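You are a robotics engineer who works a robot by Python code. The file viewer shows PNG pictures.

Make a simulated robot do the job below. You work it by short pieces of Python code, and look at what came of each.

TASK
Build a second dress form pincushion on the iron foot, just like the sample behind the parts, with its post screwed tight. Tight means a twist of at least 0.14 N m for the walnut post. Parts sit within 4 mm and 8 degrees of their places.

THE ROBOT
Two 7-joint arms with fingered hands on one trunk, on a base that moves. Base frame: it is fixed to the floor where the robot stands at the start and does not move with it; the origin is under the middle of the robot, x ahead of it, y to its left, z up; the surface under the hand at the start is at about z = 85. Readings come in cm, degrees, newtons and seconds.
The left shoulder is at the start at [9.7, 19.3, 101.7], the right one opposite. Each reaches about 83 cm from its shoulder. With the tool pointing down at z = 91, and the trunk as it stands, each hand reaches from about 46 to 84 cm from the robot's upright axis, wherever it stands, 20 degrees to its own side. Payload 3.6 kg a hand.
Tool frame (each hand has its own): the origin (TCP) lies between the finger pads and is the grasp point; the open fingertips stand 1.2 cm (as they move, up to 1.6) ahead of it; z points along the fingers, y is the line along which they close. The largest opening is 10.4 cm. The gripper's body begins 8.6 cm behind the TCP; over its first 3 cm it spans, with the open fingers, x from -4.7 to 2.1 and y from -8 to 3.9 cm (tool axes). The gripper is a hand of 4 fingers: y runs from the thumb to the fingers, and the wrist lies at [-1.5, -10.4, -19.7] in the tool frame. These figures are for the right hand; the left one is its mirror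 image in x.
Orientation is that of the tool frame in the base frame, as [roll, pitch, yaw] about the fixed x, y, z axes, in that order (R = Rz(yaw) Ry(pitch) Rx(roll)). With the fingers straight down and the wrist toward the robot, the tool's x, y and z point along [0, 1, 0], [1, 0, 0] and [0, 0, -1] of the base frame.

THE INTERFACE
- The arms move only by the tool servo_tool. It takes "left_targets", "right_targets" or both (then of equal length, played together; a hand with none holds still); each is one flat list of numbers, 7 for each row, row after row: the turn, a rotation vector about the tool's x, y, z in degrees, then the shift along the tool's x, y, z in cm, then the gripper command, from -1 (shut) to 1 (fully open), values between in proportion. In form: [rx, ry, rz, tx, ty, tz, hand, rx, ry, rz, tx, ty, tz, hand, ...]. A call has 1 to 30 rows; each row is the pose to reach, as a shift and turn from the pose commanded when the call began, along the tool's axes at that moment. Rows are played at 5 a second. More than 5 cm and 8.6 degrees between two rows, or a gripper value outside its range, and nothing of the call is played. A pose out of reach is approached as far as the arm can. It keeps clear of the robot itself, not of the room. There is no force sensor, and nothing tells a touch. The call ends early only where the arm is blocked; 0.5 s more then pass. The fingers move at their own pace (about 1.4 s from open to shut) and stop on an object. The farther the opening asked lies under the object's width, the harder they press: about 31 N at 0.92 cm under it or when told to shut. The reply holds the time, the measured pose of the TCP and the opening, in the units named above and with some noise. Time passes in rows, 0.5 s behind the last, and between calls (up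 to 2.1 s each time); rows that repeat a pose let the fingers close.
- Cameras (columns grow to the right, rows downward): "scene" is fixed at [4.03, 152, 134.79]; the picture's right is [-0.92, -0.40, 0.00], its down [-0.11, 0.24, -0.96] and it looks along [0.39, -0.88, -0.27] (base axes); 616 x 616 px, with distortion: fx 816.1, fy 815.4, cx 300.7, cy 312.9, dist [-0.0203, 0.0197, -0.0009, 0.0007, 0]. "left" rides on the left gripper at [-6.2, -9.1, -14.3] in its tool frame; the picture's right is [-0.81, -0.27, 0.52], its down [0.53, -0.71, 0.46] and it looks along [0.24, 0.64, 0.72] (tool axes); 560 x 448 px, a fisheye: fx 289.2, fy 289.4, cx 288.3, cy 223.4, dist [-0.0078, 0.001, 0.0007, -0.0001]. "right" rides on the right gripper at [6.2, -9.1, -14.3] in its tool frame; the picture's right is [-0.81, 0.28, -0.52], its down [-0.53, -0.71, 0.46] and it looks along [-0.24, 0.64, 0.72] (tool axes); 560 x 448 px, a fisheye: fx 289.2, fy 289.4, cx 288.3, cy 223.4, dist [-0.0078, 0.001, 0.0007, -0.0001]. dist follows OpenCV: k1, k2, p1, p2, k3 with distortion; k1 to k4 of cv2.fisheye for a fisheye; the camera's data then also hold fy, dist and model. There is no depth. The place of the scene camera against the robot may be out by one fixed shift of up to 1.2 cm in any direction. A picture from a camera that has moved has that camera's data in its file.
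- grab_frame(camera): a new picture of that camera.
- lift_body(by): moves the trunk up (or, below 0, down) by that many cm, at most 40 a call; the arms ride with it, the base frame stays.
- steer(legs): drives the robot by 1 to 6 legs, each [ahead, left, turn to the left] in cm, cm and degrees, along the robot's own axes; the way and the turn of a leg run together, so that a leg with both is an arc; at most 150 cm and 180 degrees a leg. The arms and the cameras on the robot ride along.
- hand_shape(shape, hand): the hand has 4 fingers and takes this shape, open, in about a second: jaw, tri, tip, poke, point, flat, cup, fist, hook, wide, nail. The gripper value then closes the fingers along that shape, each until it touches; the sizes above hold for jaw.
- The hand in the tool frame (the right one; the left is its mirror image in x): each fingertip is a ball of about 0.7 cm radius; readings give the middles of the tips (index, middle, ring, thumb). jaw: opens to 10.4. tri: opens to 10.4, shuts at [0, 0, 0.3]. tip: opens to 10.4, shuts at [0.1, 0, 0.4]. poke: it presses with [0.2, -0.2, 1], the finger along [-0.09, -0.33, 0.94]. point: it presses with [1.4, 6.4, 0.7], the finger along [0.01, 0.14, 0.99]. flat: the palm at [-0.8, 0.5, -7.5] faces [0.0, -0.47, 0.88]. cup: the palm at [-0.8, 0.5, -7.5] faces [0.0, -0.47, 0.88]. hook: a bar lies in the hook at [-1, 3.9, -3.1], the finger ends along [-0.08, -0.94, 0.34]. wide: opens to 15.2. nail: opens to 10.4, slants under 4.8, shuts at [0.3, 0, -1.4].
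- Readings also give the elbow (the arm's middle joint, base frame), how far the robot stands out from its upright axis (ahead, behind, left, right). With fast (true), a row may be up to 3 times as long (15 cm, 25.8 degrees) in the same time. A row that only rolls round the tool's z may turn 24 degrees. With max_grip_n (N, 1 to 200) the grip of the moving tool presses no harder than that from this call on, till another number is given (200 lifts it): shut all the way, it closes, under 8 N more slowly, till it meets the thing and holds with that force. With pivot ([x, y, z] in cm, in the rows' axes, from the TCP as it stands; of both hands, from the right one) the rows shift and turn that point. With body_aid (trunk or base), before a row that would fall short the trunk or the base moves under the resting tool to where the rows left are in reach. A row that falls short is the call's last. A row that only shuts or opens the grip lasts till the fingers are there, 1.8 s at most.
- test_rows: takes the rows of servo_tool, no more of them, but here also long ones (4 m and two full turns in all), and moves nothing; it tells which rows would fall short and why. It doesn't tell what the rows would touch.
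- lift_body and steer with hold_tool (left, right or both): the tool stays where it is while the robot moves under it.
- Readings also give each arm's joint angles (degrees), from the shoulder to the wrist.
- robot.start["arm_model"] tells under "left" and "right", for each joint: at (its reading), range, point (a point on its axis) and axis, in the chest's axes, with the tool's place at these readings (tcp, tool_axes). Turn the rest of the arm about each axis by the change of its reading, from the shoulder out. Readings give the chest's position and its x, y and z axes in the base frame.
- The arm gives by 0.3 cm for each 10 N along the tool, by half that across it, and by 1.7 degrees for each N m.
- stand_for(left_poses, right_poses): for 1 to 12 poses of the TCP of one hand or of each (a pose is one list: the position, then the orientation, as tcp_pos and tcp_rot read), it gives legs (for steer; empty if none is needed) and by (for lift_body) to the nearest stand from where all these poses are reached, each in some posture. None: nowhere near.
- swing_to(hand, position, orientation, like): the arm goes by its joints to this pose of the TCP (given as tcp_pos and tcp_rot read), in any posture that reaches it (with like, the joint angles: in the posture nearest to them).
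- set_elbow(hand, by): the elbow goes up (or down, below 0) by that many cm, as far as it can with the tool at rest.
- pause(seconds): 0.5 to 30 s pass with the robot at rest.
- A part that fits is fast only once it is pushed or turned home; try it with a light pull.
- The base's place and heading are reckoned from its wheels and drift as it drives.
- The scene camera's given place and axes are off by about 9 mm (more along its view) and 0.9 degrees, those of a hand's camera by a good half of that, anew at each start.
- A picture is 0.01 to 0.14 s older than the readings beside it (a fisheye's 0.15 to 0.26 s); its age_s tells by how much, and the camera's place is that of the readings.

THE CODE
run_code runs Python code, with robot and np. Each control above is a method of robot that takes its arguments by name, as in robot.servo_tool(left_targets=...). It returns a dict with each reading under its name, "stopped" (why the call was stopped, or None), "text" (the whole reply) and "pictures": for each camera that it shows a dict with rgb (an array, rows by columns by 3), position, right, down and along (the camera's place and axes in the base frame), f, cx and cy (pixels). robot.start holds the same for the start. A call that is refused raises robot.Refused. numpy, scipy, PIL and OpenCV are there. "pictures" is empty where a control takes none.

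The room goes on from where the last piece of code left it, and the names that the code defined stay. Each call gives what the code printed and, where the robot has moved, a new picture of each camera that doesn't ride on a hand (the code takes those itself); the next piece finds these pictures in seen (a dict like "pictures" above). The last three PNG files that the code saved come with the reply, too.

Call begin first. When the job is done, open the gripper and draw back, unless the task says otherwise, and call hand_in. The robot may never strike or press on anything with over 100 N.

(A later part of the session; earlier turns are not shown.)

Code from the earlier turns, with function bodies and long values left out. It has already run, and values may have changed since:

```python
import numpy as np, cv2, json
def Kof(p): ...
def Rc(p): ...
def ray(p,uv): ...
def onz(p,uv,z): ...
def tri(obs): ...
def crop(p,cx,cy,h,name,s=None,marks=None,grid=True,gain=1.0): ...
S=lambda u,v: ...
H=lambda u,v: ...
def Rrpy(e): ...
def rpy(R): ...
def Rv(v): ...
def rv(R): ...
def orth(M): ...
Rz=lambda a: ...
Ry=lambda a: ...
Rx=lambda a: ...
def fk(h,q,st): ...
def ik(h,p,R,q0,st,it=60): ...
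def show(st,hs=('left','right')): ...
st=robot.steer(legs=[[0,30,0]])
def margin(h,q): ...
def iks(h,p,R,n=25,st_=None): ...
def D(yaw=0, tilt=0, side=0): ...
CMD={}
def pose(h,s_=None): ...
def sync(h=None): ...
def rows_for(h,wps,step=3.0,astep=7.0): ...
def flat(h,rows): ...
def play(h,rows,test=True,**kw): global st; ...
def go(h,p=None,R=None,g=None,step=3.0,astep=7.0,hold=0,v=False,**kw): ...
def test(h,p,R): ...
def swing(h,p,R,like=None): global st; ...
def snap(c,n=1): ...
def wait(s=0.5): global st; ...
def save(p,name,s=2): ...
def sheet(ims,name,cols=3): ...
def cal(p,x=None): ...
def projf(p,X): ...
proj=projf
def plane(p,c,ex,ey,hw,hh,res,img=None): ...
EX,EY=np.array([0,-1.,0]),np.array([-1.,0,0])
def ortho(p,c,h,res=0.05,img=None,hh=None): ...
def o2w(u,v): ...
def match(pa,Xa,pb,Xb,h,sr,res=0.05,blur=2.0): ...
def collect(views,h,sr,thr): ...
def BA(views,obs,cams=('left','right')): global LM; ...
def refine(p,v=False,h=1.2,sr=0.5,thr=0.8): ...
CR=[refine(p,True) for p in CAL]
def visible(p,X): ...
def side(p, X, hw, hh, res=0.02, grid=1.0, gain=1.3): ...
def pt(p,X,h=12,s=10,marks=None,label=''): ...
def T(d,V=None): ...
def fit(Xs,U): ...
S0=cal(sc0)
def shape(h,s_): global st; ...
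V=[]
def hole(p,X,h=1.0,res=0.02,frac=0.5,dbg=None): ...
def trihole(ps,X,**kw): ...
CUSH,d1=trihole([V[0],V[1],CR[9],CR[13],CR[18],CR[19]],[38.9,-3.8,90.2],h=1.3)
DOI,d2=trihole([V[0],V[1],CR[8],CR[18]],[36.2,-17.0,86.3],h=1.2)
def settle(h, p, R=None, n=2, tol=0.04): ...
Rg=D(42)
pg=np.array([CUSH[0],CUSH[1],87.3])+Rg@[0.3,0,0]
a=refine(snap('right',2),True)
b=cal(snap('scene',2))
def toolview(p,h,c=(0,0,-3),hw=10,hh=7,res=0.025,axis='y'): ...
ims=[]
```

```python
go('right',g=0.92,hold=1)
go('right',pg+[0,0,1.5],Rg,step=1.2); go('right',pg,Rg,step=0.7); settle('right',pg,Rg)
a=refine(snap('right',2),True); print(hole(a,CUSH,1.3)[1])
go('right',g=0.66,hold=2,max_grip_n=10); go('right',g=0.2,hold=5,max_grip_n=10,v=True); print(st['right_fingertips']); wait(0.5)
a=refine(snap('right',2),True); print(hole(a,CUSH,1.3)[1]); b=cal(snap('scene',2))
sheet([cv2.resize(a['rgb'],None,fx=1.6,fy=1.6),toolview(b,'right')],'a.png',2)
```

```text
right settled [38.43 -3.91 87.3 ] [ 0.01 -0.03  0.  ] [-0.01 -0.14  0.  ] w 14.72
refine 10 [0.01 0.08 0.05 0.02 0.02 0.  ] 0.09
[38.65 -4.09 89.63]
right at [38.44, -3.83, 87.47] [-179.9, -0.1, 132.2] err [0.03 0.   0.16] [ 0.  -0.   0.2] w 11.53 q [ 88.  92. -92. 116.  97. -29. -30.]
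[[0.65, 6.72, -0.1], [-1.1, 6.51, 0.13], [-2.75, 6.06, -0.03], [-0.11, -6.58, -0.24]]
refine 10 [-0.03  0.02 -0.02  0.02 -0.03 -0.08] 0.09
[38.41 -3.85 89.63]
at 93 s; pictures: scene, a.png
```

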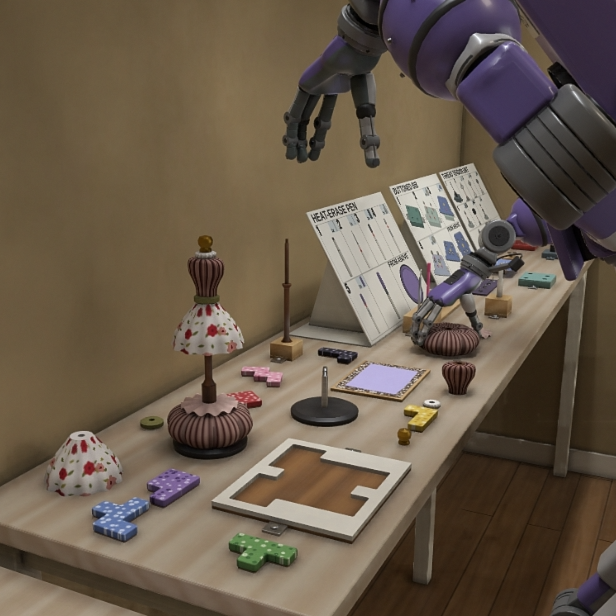

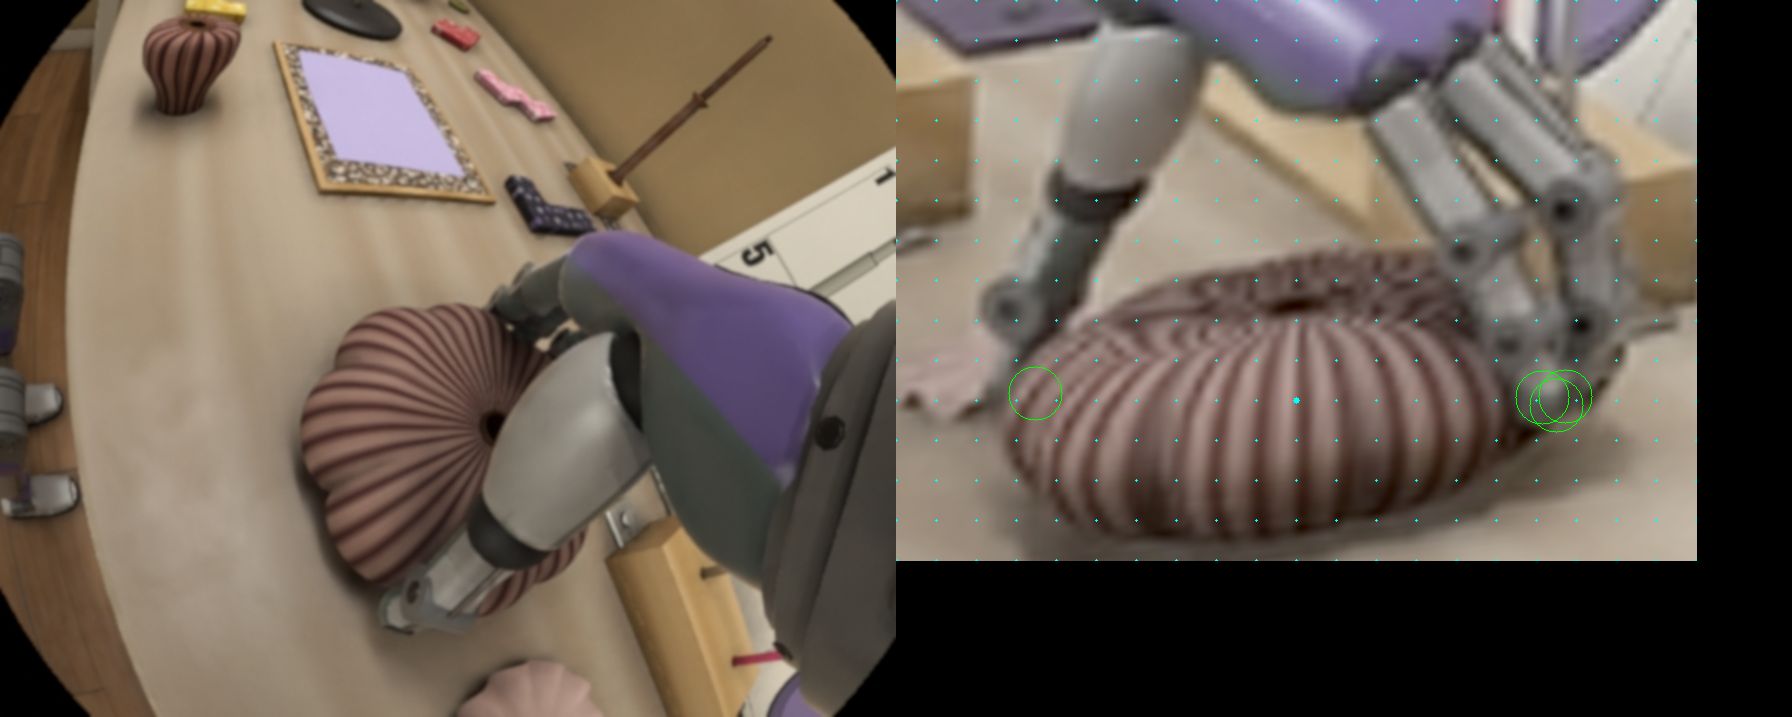

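```python
A0=a; B0=b; P0=pose('right')
go('right',CMD['right'][0]+[0,0,2],step=0.7,v=True); wait(0.5)
a=refine(snap('right',2),True); b=cal(snap('scene',3)); print(st['right_fingertips'])
def diffim(a,b,box,s=3):
    x0,y0,x1,y1=box; g1=a['rgb'][y0:y1,x0:x1].mean(2); g2=b['rgb'][y0:y1,x0:x1].mean(2)
    return cv2.resize(np.clip(np.dstack([g1,g2,g2])*1.6,0,255).astype(np.uint8),None,fx=s,fy=s,interpolation=cv2.INTER_CUBIC)
c=np.array([38.6,-4.1,88])
sheet([diffim(A0,a,(170,160,400,400)),side(b,c+[0,0,2],8,6)],'a.png',2)
```

```text
right at [38.47, -3.86, 89.28] [-179.8, -0.2, 132.2] err [ 0.06 -0.03 -0.03] [0.01 0.14 0.2 ] w 11.64 q [ 89.  94. -90. 117.  97. -33. -28.]
refine 10 [ 0.1   0.03 -0.1   0.05  0.03 -0.07] 0.11
[[0.61, 6.54, -0.08], [-1.1, 6.51, 0.13], [-2.71, 6.16, -0.08], [0.04, -6.53, -0.18]]
at 94 s; pictures: scene, a.png
```

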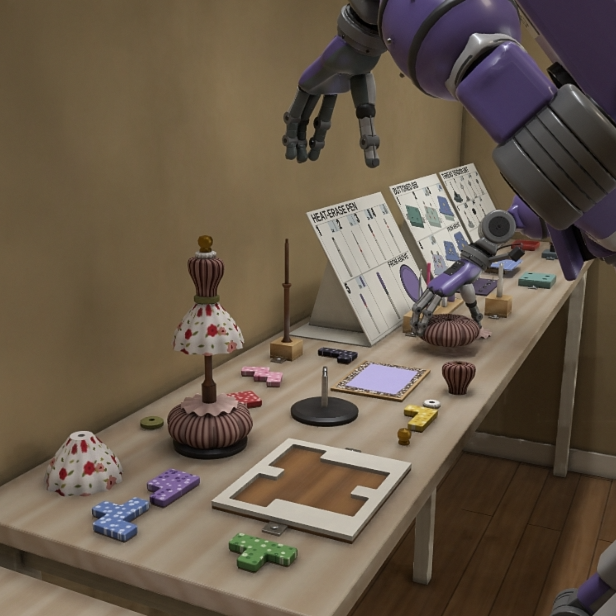

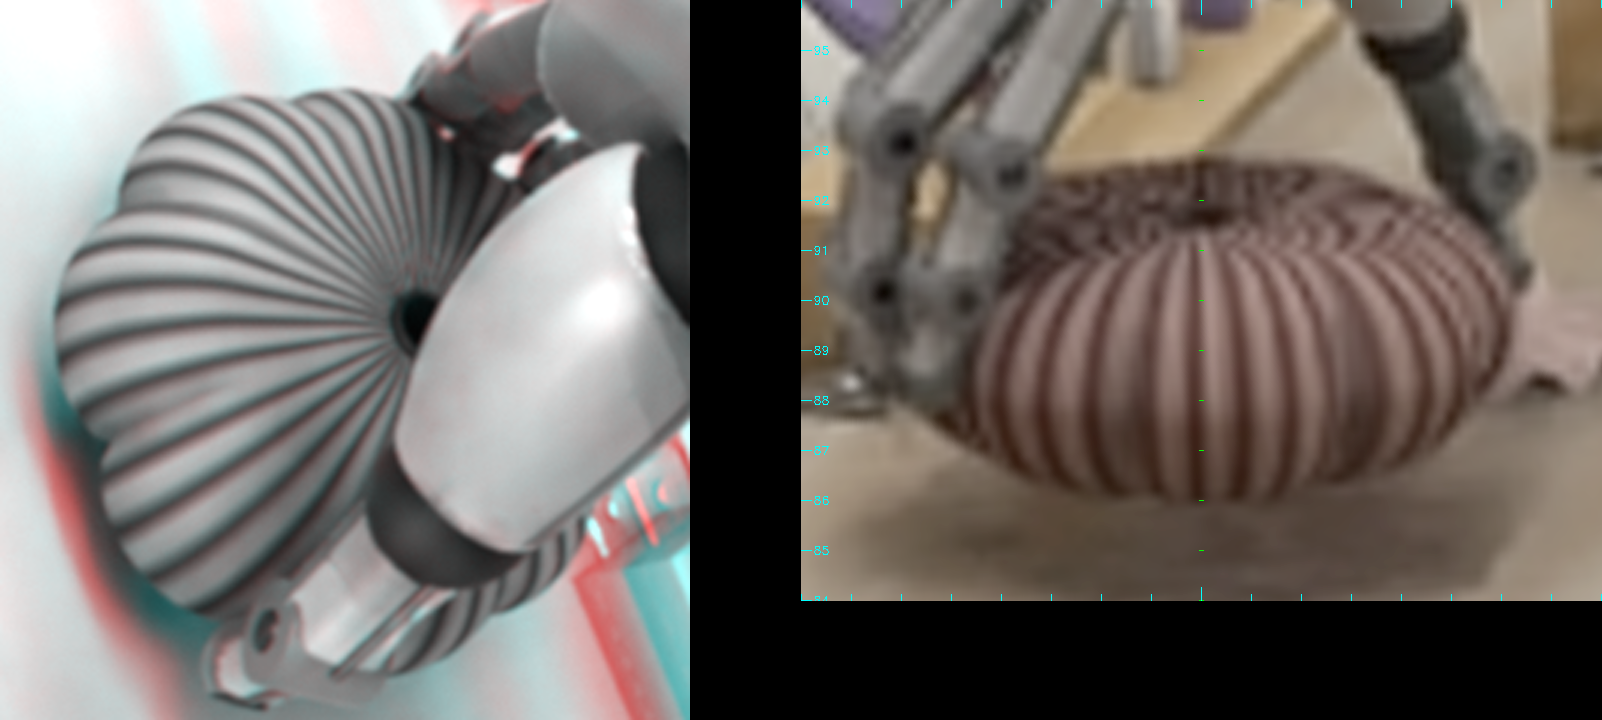

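```python
go('right',[38.5,-3.9,99],step=2); go('right',[48.45,37.78,98.5],step=3); settle('right',[48.45,37.78,97],D(42)); wait(0.5)
a=refine(snap('right',3),True); b=cal(snap('scene',4))
def gridortho(p,c,h,res=0.02,circ=(),gain=1.5):
    a=ortho(p,c,h,res); a=np.clip(255*(a/255.)**(1/gain),0,255).astype(np.uint8); n=a.shape[0]//2
    for i in range(-int(h),int(h)+1):
        for j in range(-int(h),int(h)+1): cv2.circle(a,(int(round(n+i/res)),int(round(n+j/res))),1,(0,255,255),-1)
    for r_ in circ: cv2.circle(a,(n,n),int(round(r_/res)),(0,255,0),1)
    return a
zc=pose('right')[0][2]
sheet([gridortho(a,[48.45,37.78,zc+2.3],3,0.01,[0.6]),side(b,[48.45,37.78,95.5],7,6),gridortho(b,[48.45,37.78,zc+2.3],3,0.01,[0.6])],'a.png',3); save(a,'r.png')
```

```text
right settled [48.31 37.84 97.04] [-0.14  0.06  0.04] [-0.19  0.36  0.  ] w 11.61
refine 7 [ 0.07  0.03  0.15  0.1   0.03 -0.07] 0.1
at 101 s; pictures: scene, r.png
```

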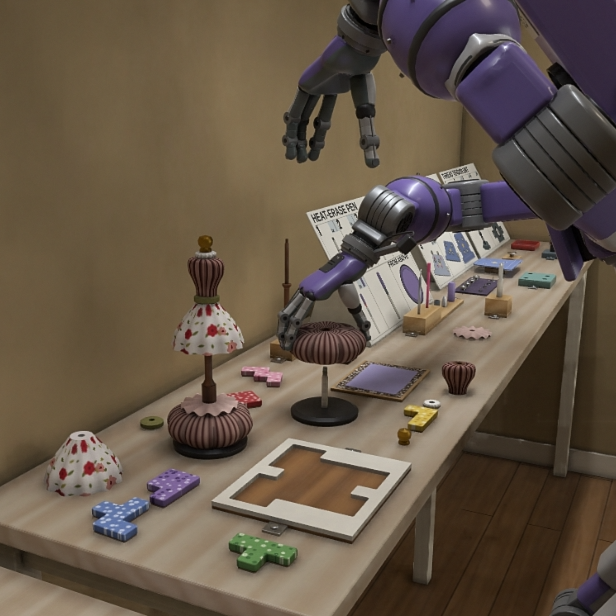

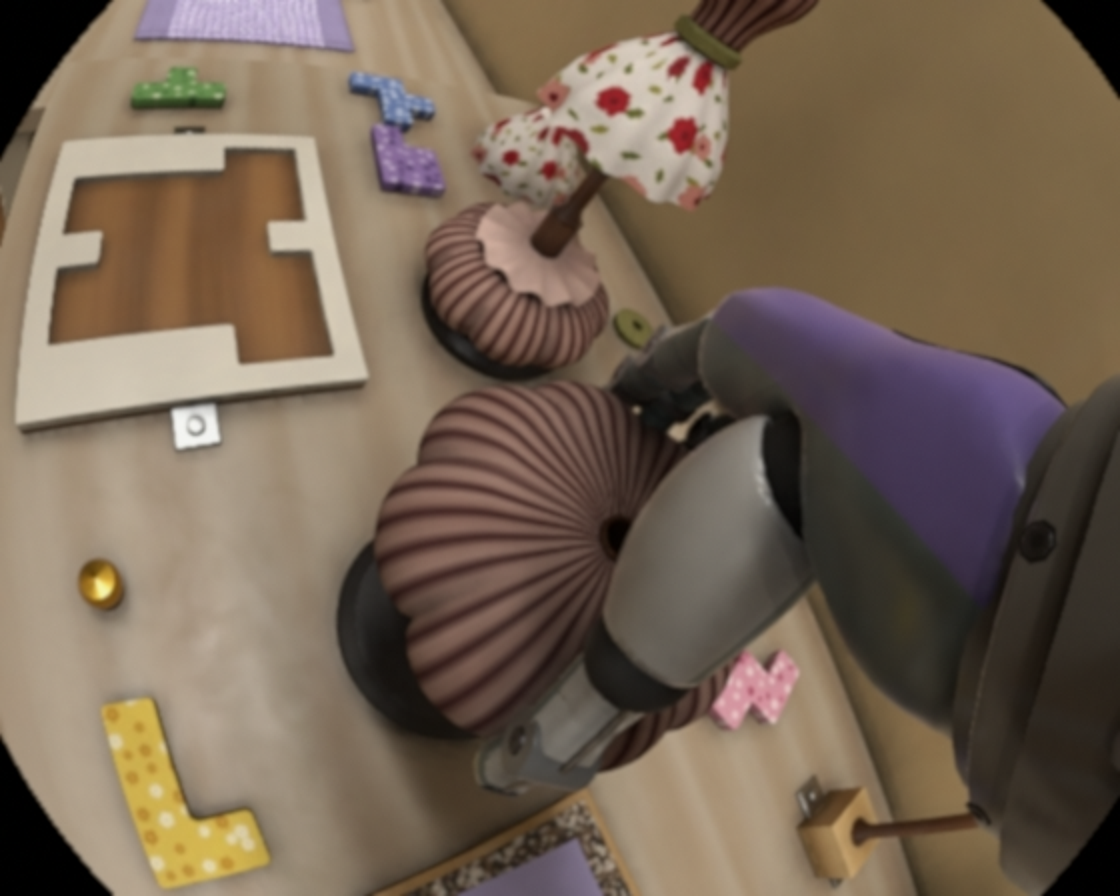

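View /workdir/runs/start0/a.png

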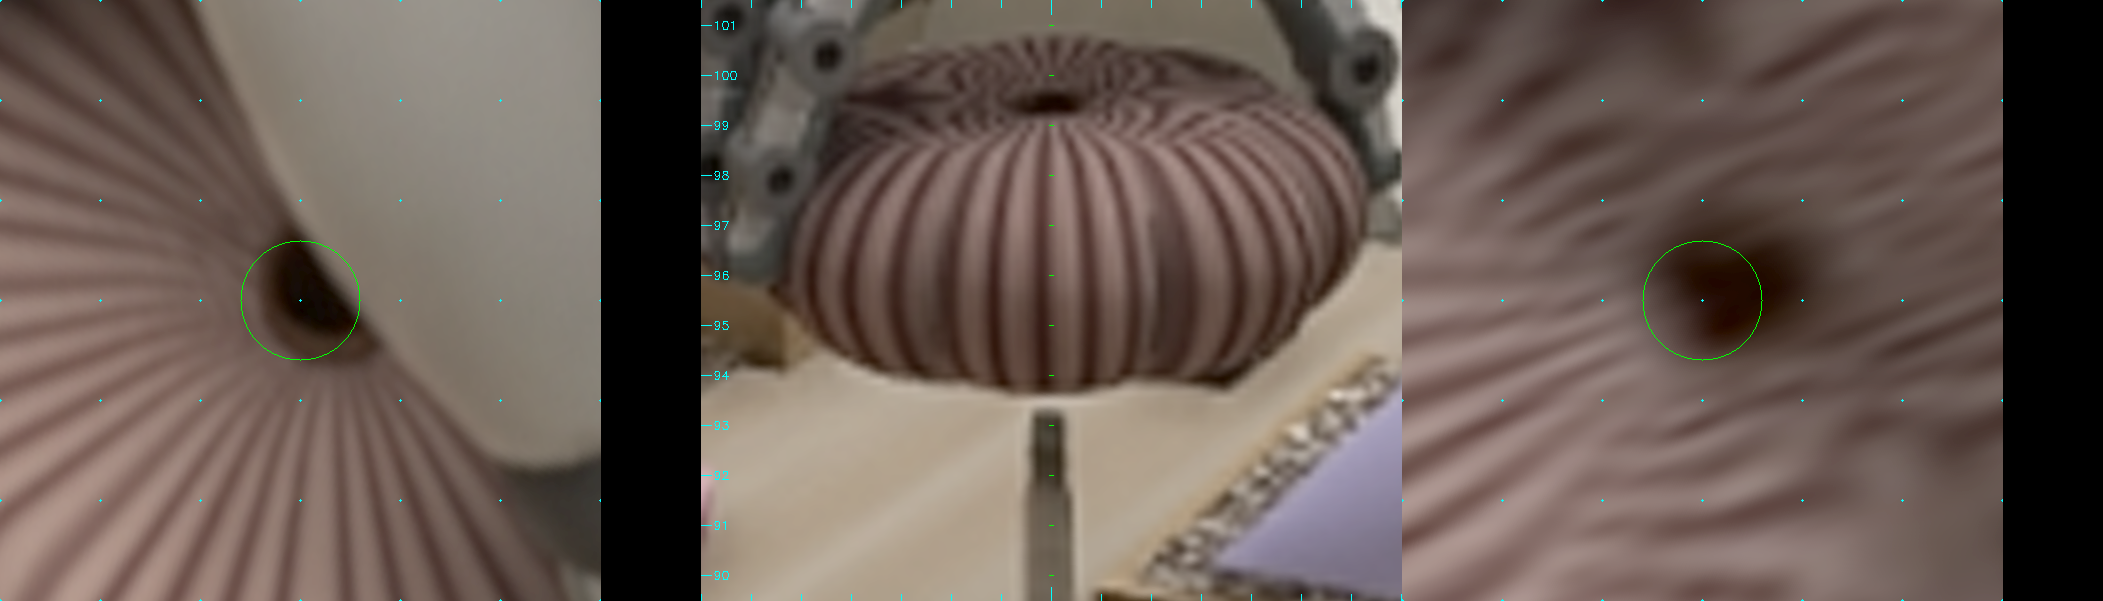

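```python
pc=pose('right')[0]+[-0.08,0.27,0]; Rcu=pose('right')[1]
A1=a
def inhand(a0,a1,box):
    x0,y0,x1,y1=box; g0=a0['rgb'].astype(np.float32).mean(2); g1=a1['rgb'].astype(np.float32).mean(2)
    M=cv2.matchTemplate(g1[y0-8:y1+8,x0-8:x1+8],g0[y0:y1,x0:x1],cv2.TM_CCOEFF_NORMED); j,i=np.unravel_index(M.argmax(),M.shape)
    if min(i,j)==0 or max(i,j)==16: return np.array([i-8,j-8,M.max()])
    f=lambda a,b,c:0.5*(a-c)/(a-2*b+c)
    return np.array([i-8+f(*M[j,i-1:i+2]),j-8+f(*M[j-1:j+2,i]),M.max()])
def track(h,p,R=None,step=0.5,hold=1):
    # move by the measured error
    e=np.array(p)-pose(h)[0]
    go(h,CMD[h][0]+e,None if R is None else Rv(rv(R@pose(h)[1].T))@CMD[h][1],step=step,hold=hold)
for z in (96.2,95.4,94.9,94.3,93.5):
    track('right',[pc[0],pc[1],z]); a=snap('right'); d=inhand(A1,a,(215,215,295,320)); print(pose('right')[0],d)
    if np.abs(d[:2]).max()>1.5: break
a=refine(snap('right',2),True); b=cal(snap('scene',3)); zc=pose('right')[0][2]
sheet([gridortho(a,[48.45,37.78,zc+2.35],3,0.01,[0.6]),side(b,[48.45,37.78,92],7,6)],'a.png',2)
```

```text
[48.14 37.8  96.27] [-0.01  0.03  1.  ]
[48.17 38.22 95.46] [-0.02  0.04  1.  ]
[48.34 38.06 94.87] [-0.02  0.04  1.  ]
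[48.21 38.03 94.35] [-0.03  0.05  1.  ]
[48.3  38.05 93.52] [ 0.76 -0.36  0.98]
refine 8 [ 0.16 -0.13 -0.12 -0.05  0.09  0.04] 0.11
at 105 s; pictures: scene, a.png
```

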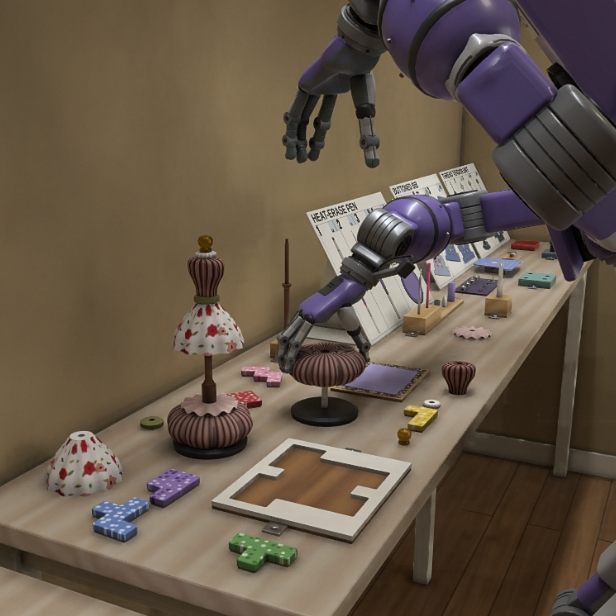

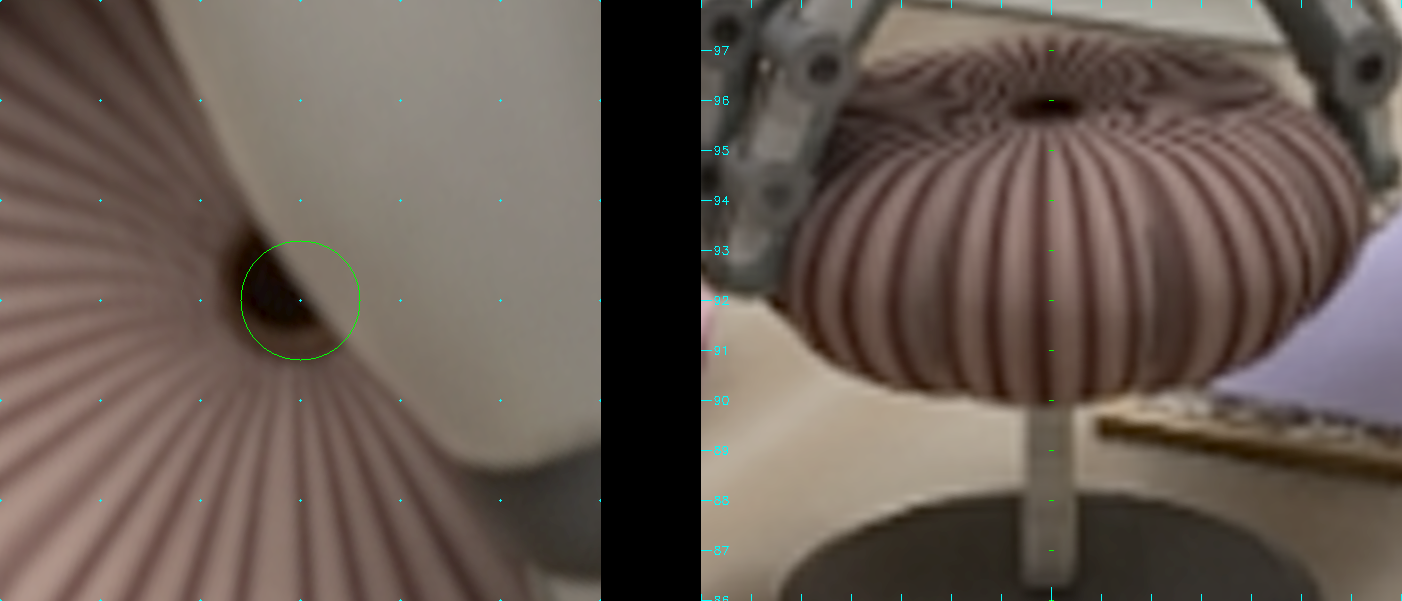

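```python
go('right',CMD['right'][0]+[-0.05,-0.1,0])
for dz in (1,1,1,1,0.5,0.4,0.2):
    go('right',CMD['right'][0]-[0,0,dz],step=0.5,hold=1); a=snap('right'); d=inhand(A1,a,(215,215,295,320)); print(CMD['right'][0],pose('right')[0],d,st['right_gripper_width'])
    if np.abs(d[:2]).max()>2.5: break
a=refine(snap('right',2),True); b=cal(snap('scene',3)); zc=pose('right')[0][2]
sheet([gridortho(a,[48.45,37.78,zc+2.35],3,0.01,[0.6]),side(b,[48.45,37.78,89],7,6),side(b,[59.46,55.7,89],7,6)],'a.png',2)
```

```text
[48.15 37.95 92.53] [48.17 38.08 92.61] [ 0.75 -0.42  0.97] 11.8
[48.15 37.95 91.53] [48.04 38.02 91.73] [ 0.21 -0.56  0.97] 11.71
[48.15 37.95 90.53] [48.08 38.09 90.48] [-0.36 -0.77  0.99] 11.7
[48.15 37.95 89.53] [48.19 38.03 89.62] [-0.69 -0.75  0.98] 11.7
[48.15 37.95 89.03] [48.21 38.07 88.86] [-0.84 -0.75  0.98] 11.66
[48.15 37.95 88.63] [48.18 38.04 88.62] [-0.52  0.66  0.97] 11.61
[48.15 37.95 88.43] [48.18 38.04 88.57] [0.37 0.56 0.97] 11.61
refine 5 [-0.03 -0.08 -0.05 -0.03 -0.06 -0.16] 0.15
at 111 s; pictures: scene, a.png
```

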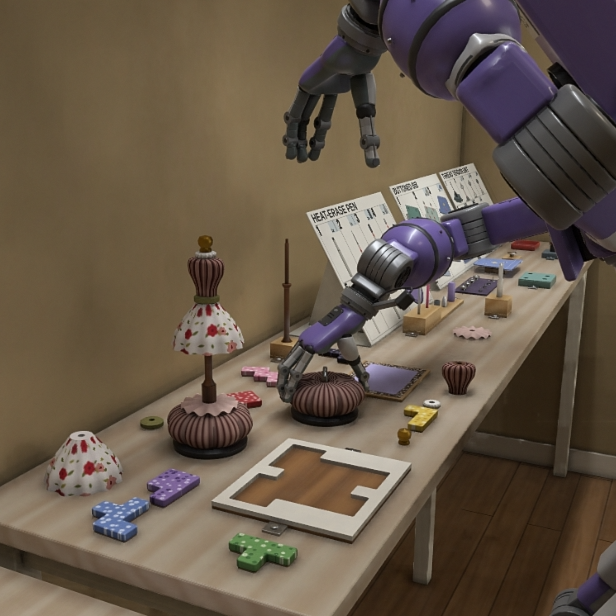

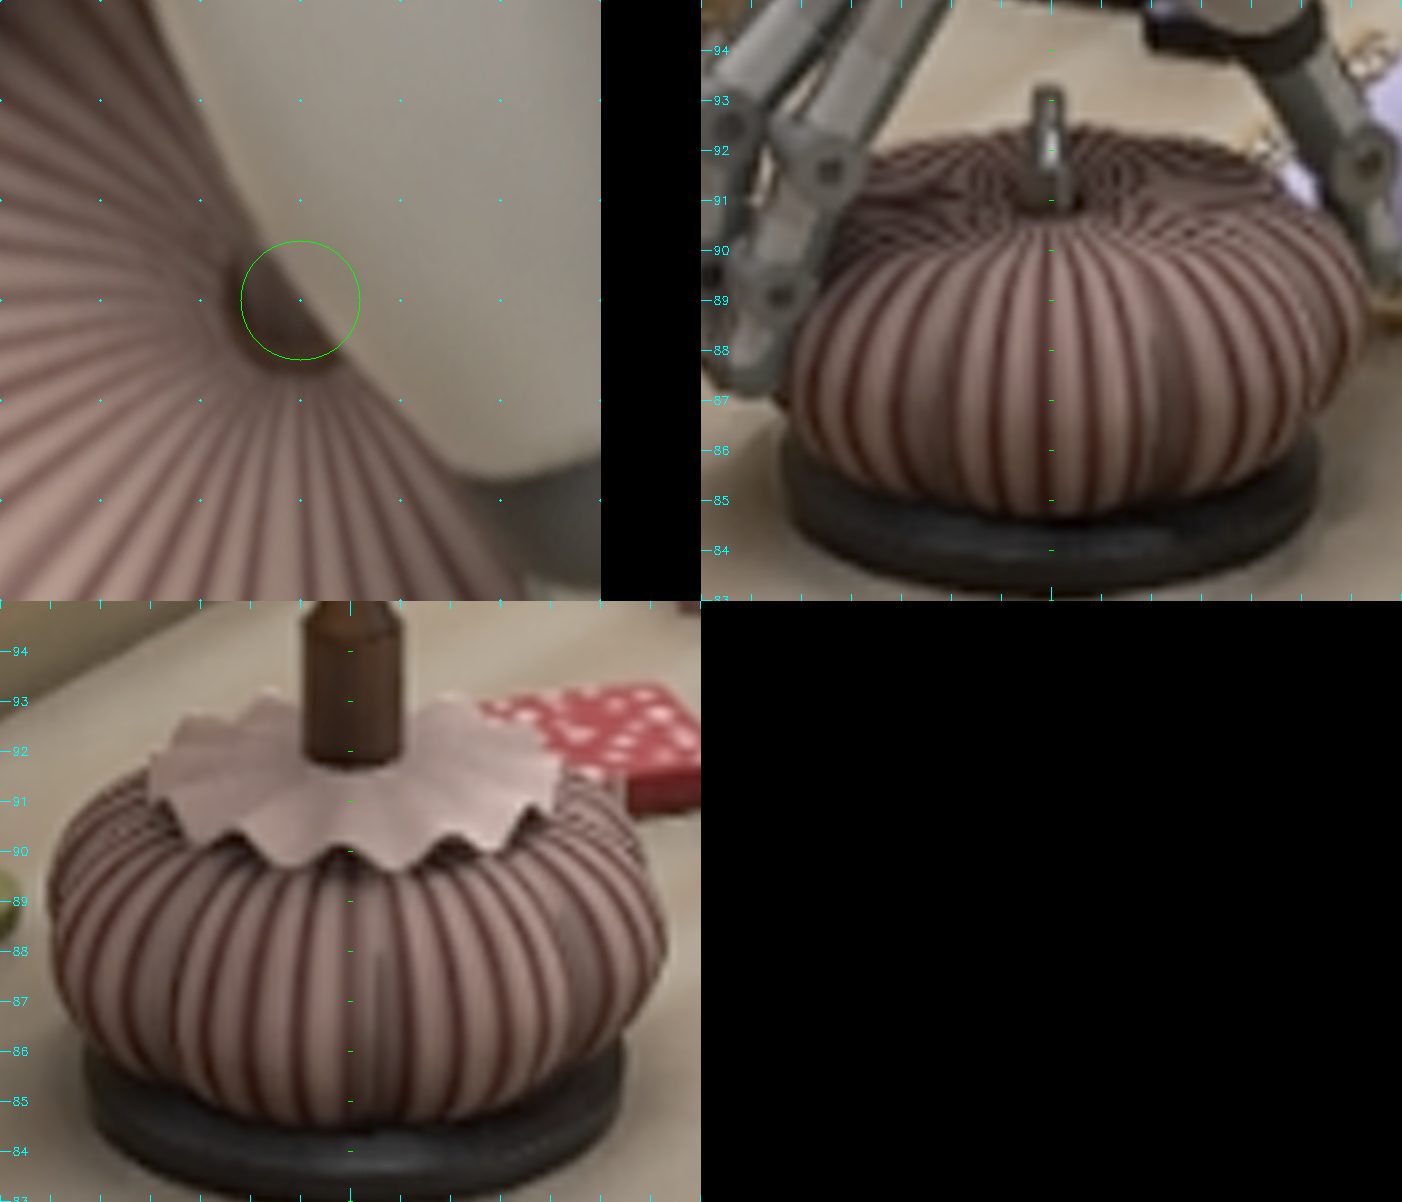

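```python
go('right',g=0.92,hold=3,max_grip_n=10); go('right',CMD['right'][0]+[0,0,10],step=1.5)
go('right',[47,34,102],D(42)); wait(0.5); a=refine(snap('right',2),True)
go('right',[42,-8,104],D(40),v=True)
shape('right','nail')
for g in (1,0.8,0.6,0.5,0.2,0,-0.2,-0.4,-0.7,-1,1):
    go('right',g=g,hold=2,max_grip_n=30); print(g,st['right_gripper_width'],st['right_fingertips'])
save(a,'r.png')
sheet([side(CR[18],[DOI[0],DOI[1],86],5,3,0.0125),side(cal(snap('scene',6)),[DOI[0],DOI[1],86],5,3,0.0125)],'a.png',2)
```

```text
refine 11 [ 0.08 -0.01 -0.2   0.03  0.02  0.  ] 0.08
right at [42.12, -7.95, 103.94] [179.6, 0.0, 130.3] err [ 0.12  0.05 -0.06] [ 0.26 -0.31  0.3 ] w 14.8 q [ 94.  95. -67. 110. 110. -59. -29.]
9.9 [[0.04, 5.86, 0.29], [-0.79, -0.32, -4.48], [-2.54, -0.77, -5.14], [0.21, -6.01, 0.19]]
1 10.12 [[0.0, 5.79, 0.22], [-0.84, -0.26, -4.72], [-2.45, -0.62, -5.48], [0.04, -5.97, 0.23]]
0.8 9.07 [[0.02, 5.42, 0.41], [-0.92, -0.45, -4.7], [-2.45, -0.62, -5.48], [0.01, -5.54, 0.32]]
0.6 8.08 [[0.03, 4.88, 0.38], [-0.92, -0.45, -4.7], [-2.45, -0.62, -5.48], [0.05, -4.85, 0.28]]
0.5 8.17 [[0.01, 4.61, 0.43], [-0.78, -0.39, -4.73], [-2.45, -0.62, -5.48], [0.05, -4.66, 0.34]]
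0.2 6.22 [[-0.03, 3.78, -0.3], [-0.92, -0.35, -4.73], [-2.45, -0.62, -5.48], [0.01, -3.84, -0.42]]
0 5.23 [[0.03, 3.35, -1.1], [-0.92, -0.35, -4.73], [-2.45, -0.62, -5.48], [-0.02, -3.43, -1.13]]
-0.2 4.22 [[0.29, 2.9, -1.43], [-0.92, -0.35, -4.73], [-2.45, -0.62, -5.48], [0.09, -2.76, -1.5]]
-0.4 3.13 [[0.14, 2.22, -1.47], [-0.92, -0.35, -4.73], [-2.45, -0.62, -5.48], [0.23, -2.28, -1.48]]
-0.7 1.61 [[0.33, 1.5, -1.43], [-0.92, -0.35, -4.73], [-2.45, -0.62, -5.48], [0.26, -1.59, -1.48]]
-1 0.01 [[0.47, 0.22, -1.39], [-0.89, -0.41, -4.97], [-2.51, -0.67, -5.77], [0.21, -0.57, -1.57]]
1 9.37 [[0.08, 5.84, 0.17], [-0.98, -0.33, -4.79], [-2.5, -0.69, -5.47], [0.03, -5.94, 0.18]]
at 136 s; pictures: scene, r.png, a.png
```

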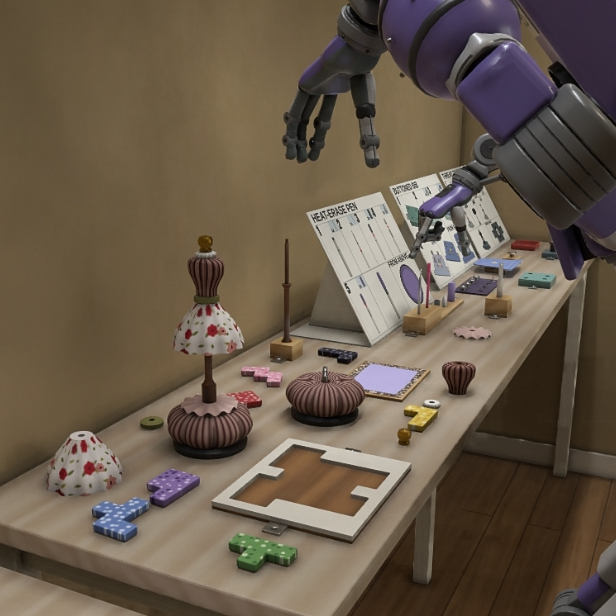

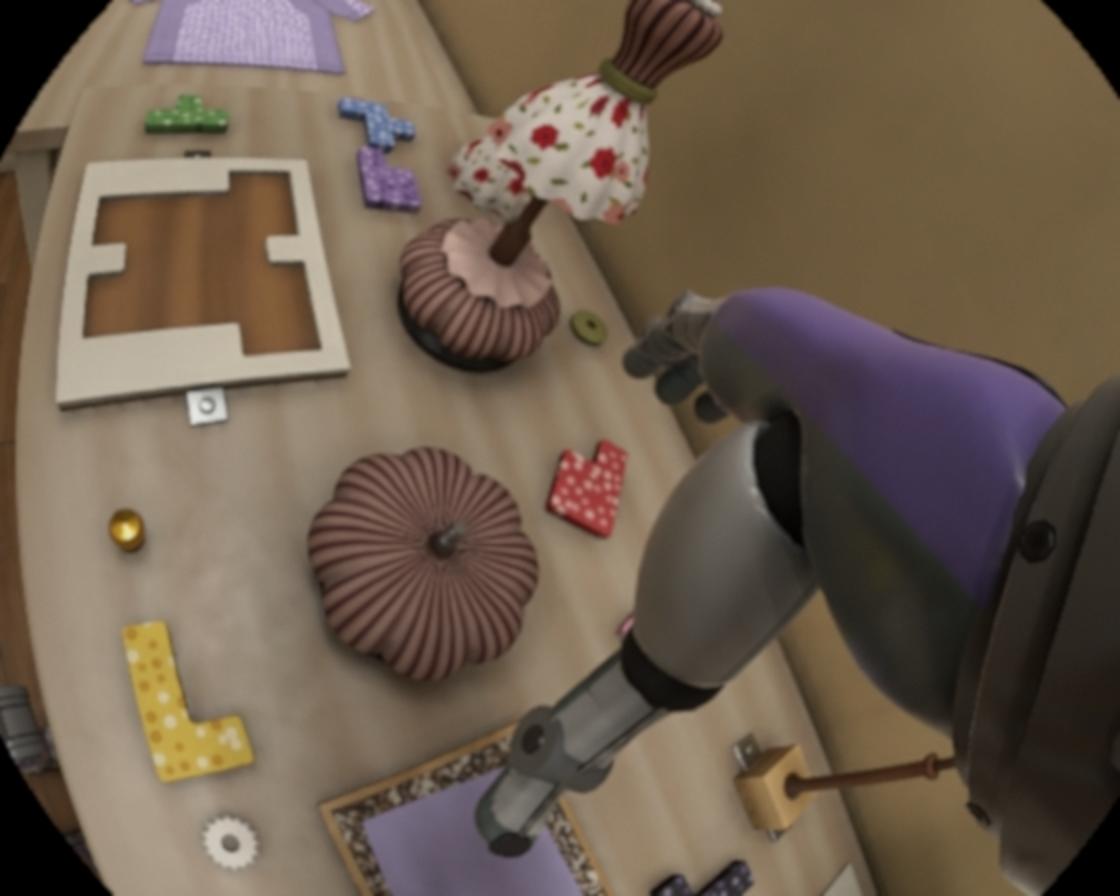

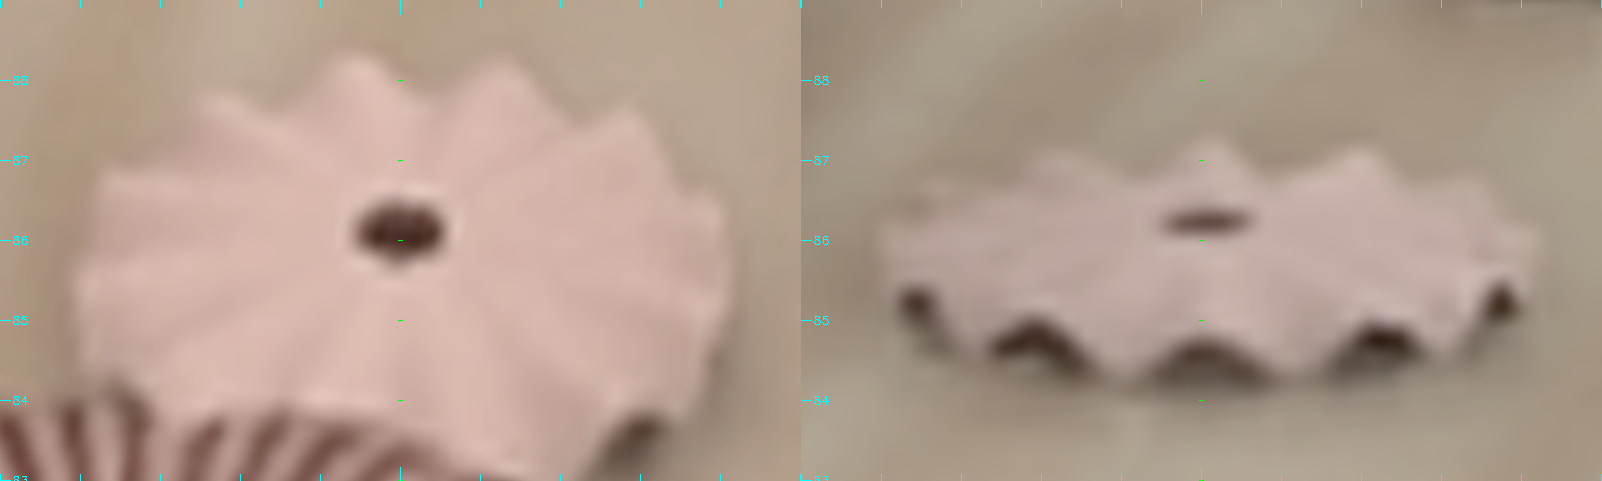

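```python
shape('right','tri')
for g in (0.8,0.6,0.5,0.55,0.85):
    go('right',g=g,hold=3); print(g,st['right_gripper_width'],st['right_fingertips'])
Rg=D(45)
go('right',[36.3,-15,100],Rg); go('right',[DOI[0],DOI[1],91],Rg,step=2,v=True); wait(0.5)
a=refine(snap('right',2),True); b=cal(snap('scene',3)); print(hole(a,DOI,1.2)[1])
sheet([cv2.resize(a['rgb'],None,fx=1.6,fy=1.6),toolview(b,'right',c=(0,0,0))],'a.png',2)
```

```text
9.7 [[0.95, 5.48, 0.4], [-0.94, 5.46, 0.36], [-2.5, -0.69, -5.47], [-0.02, -5.96, 0.19]]
0.8 9.44 [[0.89, 5.3, 0.35], [-0.96, 5.34, 0.43], [-2.5, -0.69, -5.47], [-0.03, -5.39, 0.31]]
0.6 8.38 [[0.81, 4.95, 0.48], [-0.87, 4.83, 0.41], [-2.5, -0.66, -5.63], [-0.04, -4.88, 0.33]]
0.5 7.87 [[0.8, 4.64, 0.55], [-0.88, 4.65, 0.37], [-2.5, -0.66, -5.63], [-0.07, -4.68, 0.26]]
0.55 8.18 [[0.93, 4.72, 0.47], [-0.93, 4.73, 0.39], [-2.5, -0.66, -5.63], [0.05, -4.93, 0.33]]
0.85 9.59 [[0.86, 5.5, 0.4], [-0.88, 5.45, 0.41], [-2.5, -0.66, -5.63], [0.03, -5.7, 0.3]]
right at [36.46, -17.12, 90.93] [179.9, 0.1, 135.1] err [ 0.15  0.14 -0.07] [ 0.   -0.14  0.1 ] w 9.59 q [ 94.  99. -94.  95. 129. -48. -71.]
refine 5 [-0.07  0.08  0.   -0.07 -0.11 -0.12] 0.08
[ 36.38 -17.14  86.09]
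at 148 s; pictures: scene, a.png
```

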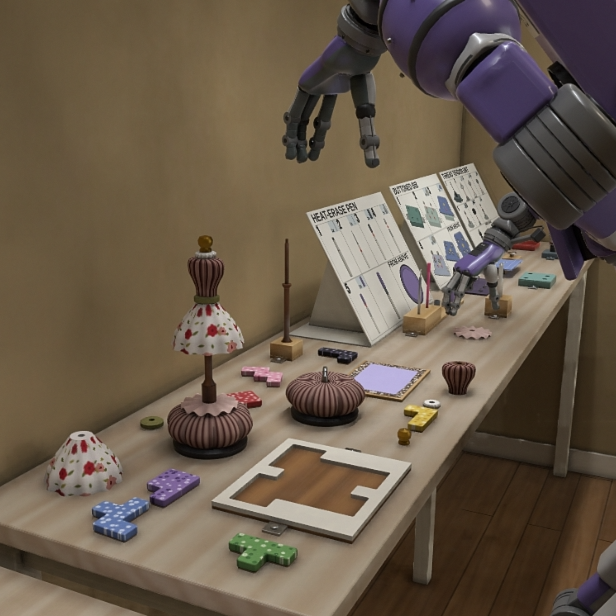

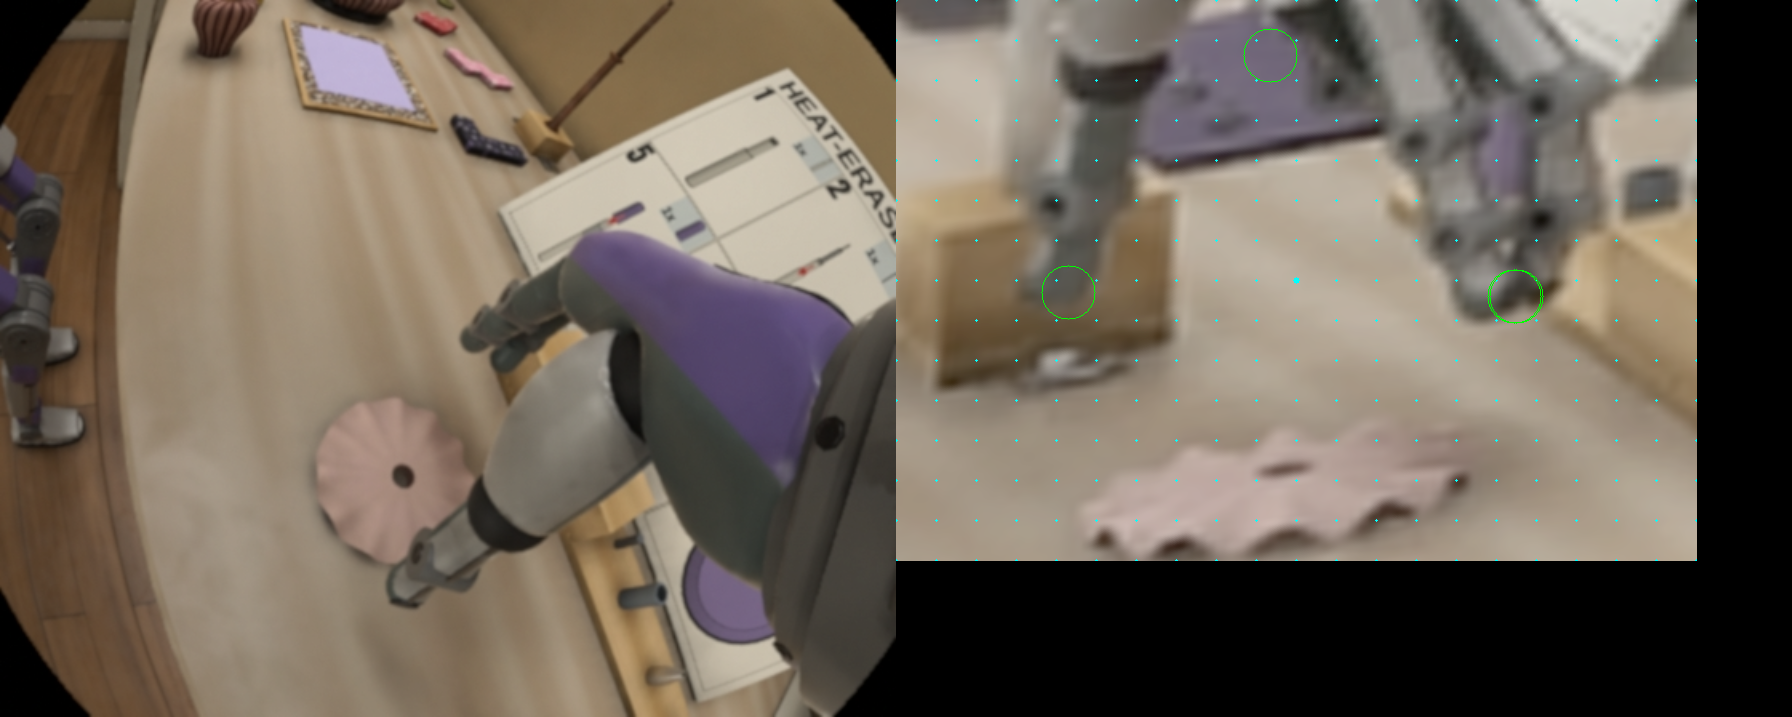

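```python
Rg=D(45,0.7)
go('right',[36.33,-17.2,87.6],Rg,step=1); settle('right',[36.35,-17.2,87.3],Rg)
def tipz(h):
    p,R=pose(h); return (np.array(st[h+'_fingertips'])@R.T+p)[:,2]
for i in range(8):
    go('right',CMD['right'][0]-[0,0,0.15],hold=1); p=pose('right')[0]; print(CMD['right'][0],p,round(p[2]-CMD['right'][0][2],2),tipz('right'),st['right_gripper_width'],st['right_tcp_rot'])
    if i==0: e0=p[2]-CMD['right'][0][2]
    if p[2]-CMD['right'][0][2]-e0>0.22: break
a=refine(snap('right',2),True); b=cal(snap('scene',3)); print(hole(a,DOI,1.2)[1])
sheet([cv2.resize(a['rgb'],None,fx=1.6,fy=1.6),toolview(b,'right',c=(0,0,0))],'a.png',2)
```

```text
right settled [ 36.29 -17.15  87.33] [-0.06  0.05  0.03] [ 0.14 -0.14  0.1 ] w 9.59
[ 36.21 -17.29  87.25] [ 36.3  -17.35  87.26] 0.01 [86.96 86.95 92.88 86.86] 9.59 [179.0, 0.0, 135.1]
[ 36.21 -17.29  87.1 ] [ 36.24 -17.19  87.15] 0.05 [86.85 86.84 92.77 86.75] 9.59 [179.0, 0.0, 135.1]
[ 36.21 -17.29  86.95] [ 36.06 -17.17  86.98] 0.03 [86.68 86.67 92.6  86.58] 9.59 [179.0, 0.0, 135.1]
[ 36.21 -17.29  86.8 ] [ 36.17 -17.17  86.76] -0.04 [86.46 86.45 92.38 86.36] 9.59 [179.0, 0.0, 135.1]
[ 36.21 -17.29  86.65] [ 36.16 -17.15  86.64] -0.01 [86.34 86.33 92.26 86.24] 9.59 [179.0, 0.0, 135.1]
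[ 36.21 -17.29  86.5 ] [ 36.16 -17.39  86.53] 0.03 [86.23 86.22 92.15 86.13] 9.59 [179.0, 0.0, 135.1]
[ 36.21 -17.29  86.35] [ 36.28 -17.31  86.31] -0.04 [86.01 85.99 91.92 85.91] 9.59 [179.0, -0.1, 135.1]
[ 36.21 -17.29  86.2 ] [ 36.2  -17.14  86.12] -0.08 [85.82 85.81 91.74 85.72] 9.59 [179.0, 0.0, 135.1]
refine 4 [-0.   -0.02  0.02 -0.07 -0.06 -0.  ] 0.1
[ 36.34 -17.25  86.09]
at 155 s; pictures: scene, a.png
```

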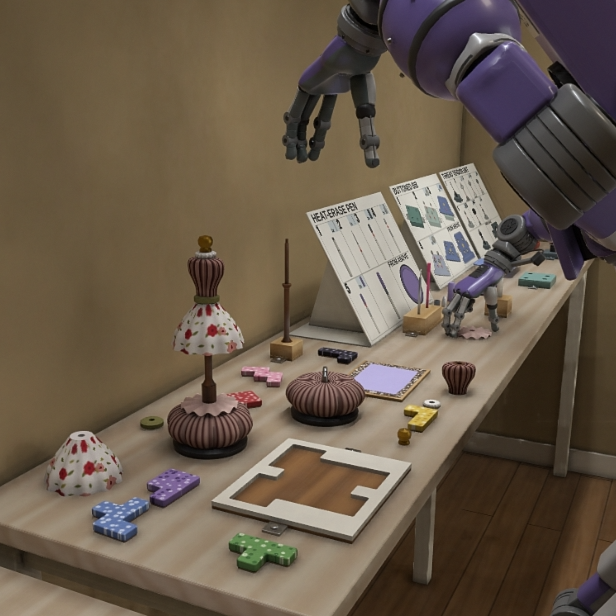

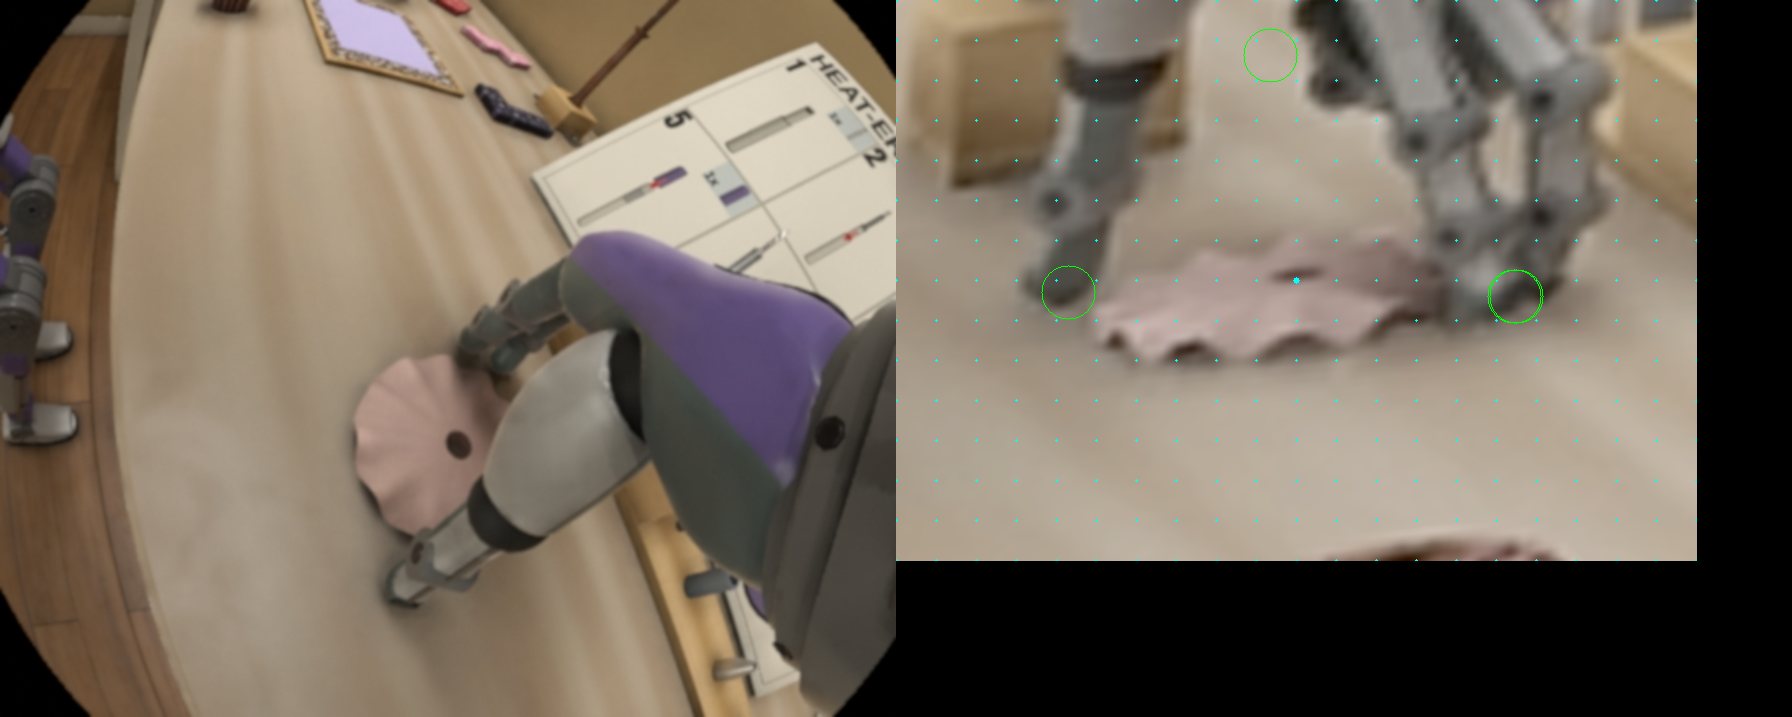

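```python
A1=a
for i in range(6):
    go('right',CMD['right'][0]-[0,0,0.1],hold=1); p=pose('right')[0]; a=snap('right',2)
    dt=inhand(A1,a,(243,345,285,372)); df=inhand(A1,a,(295,195,325,215)); dh=inhand(A1,a,(274,264,298,290))
    print(CMD['right'][0],p,round(p[2]-CMD['right'][0][2],2),st['right_tcp_rot'],dt,df,dh)
    if p[2]-CMD['right'][0][2]>0.2 or max(np.abs(dt[:2]).max(),np.abs(df[:2]).max())>0.8: break
print(st['right_fingertips'])
```

```text
[ 36.21 -17.29  86.1 ] [ 36.29 -17.16  86.16] 0.06 [179.0, 0.0, 135.1] [ 0.03 -0.01  1.  ] [-0.03 -0.01  1.  ] [ 0.66 -0.44  0.99]
[ 36.21 -17.29  86.  ] [ 36.26 -17.18  86.16] 0.16 [179.3, -0.1, 135.0] [0.01 0.12 0.99] [-0.02 -0.09  0.99] [ 1.08 -0.9   1.  ]
[ 36.21 -17.29  85.9 ] [ 36.27 -17.18  86.14] 0.24 [179.1, 0.0, 134.9] [0.03 0.16 1.  ] [-0.07 -0.11  0.99] [ 1.2  -1.13  1.  ]
[[0.86, 5.5, 0.4], [-0.88, 5.45, 0.41], [-2.5, -0.66, -5.63], [0.03, -5.7, 0.3]]
at 157 s; pictures: scene
```

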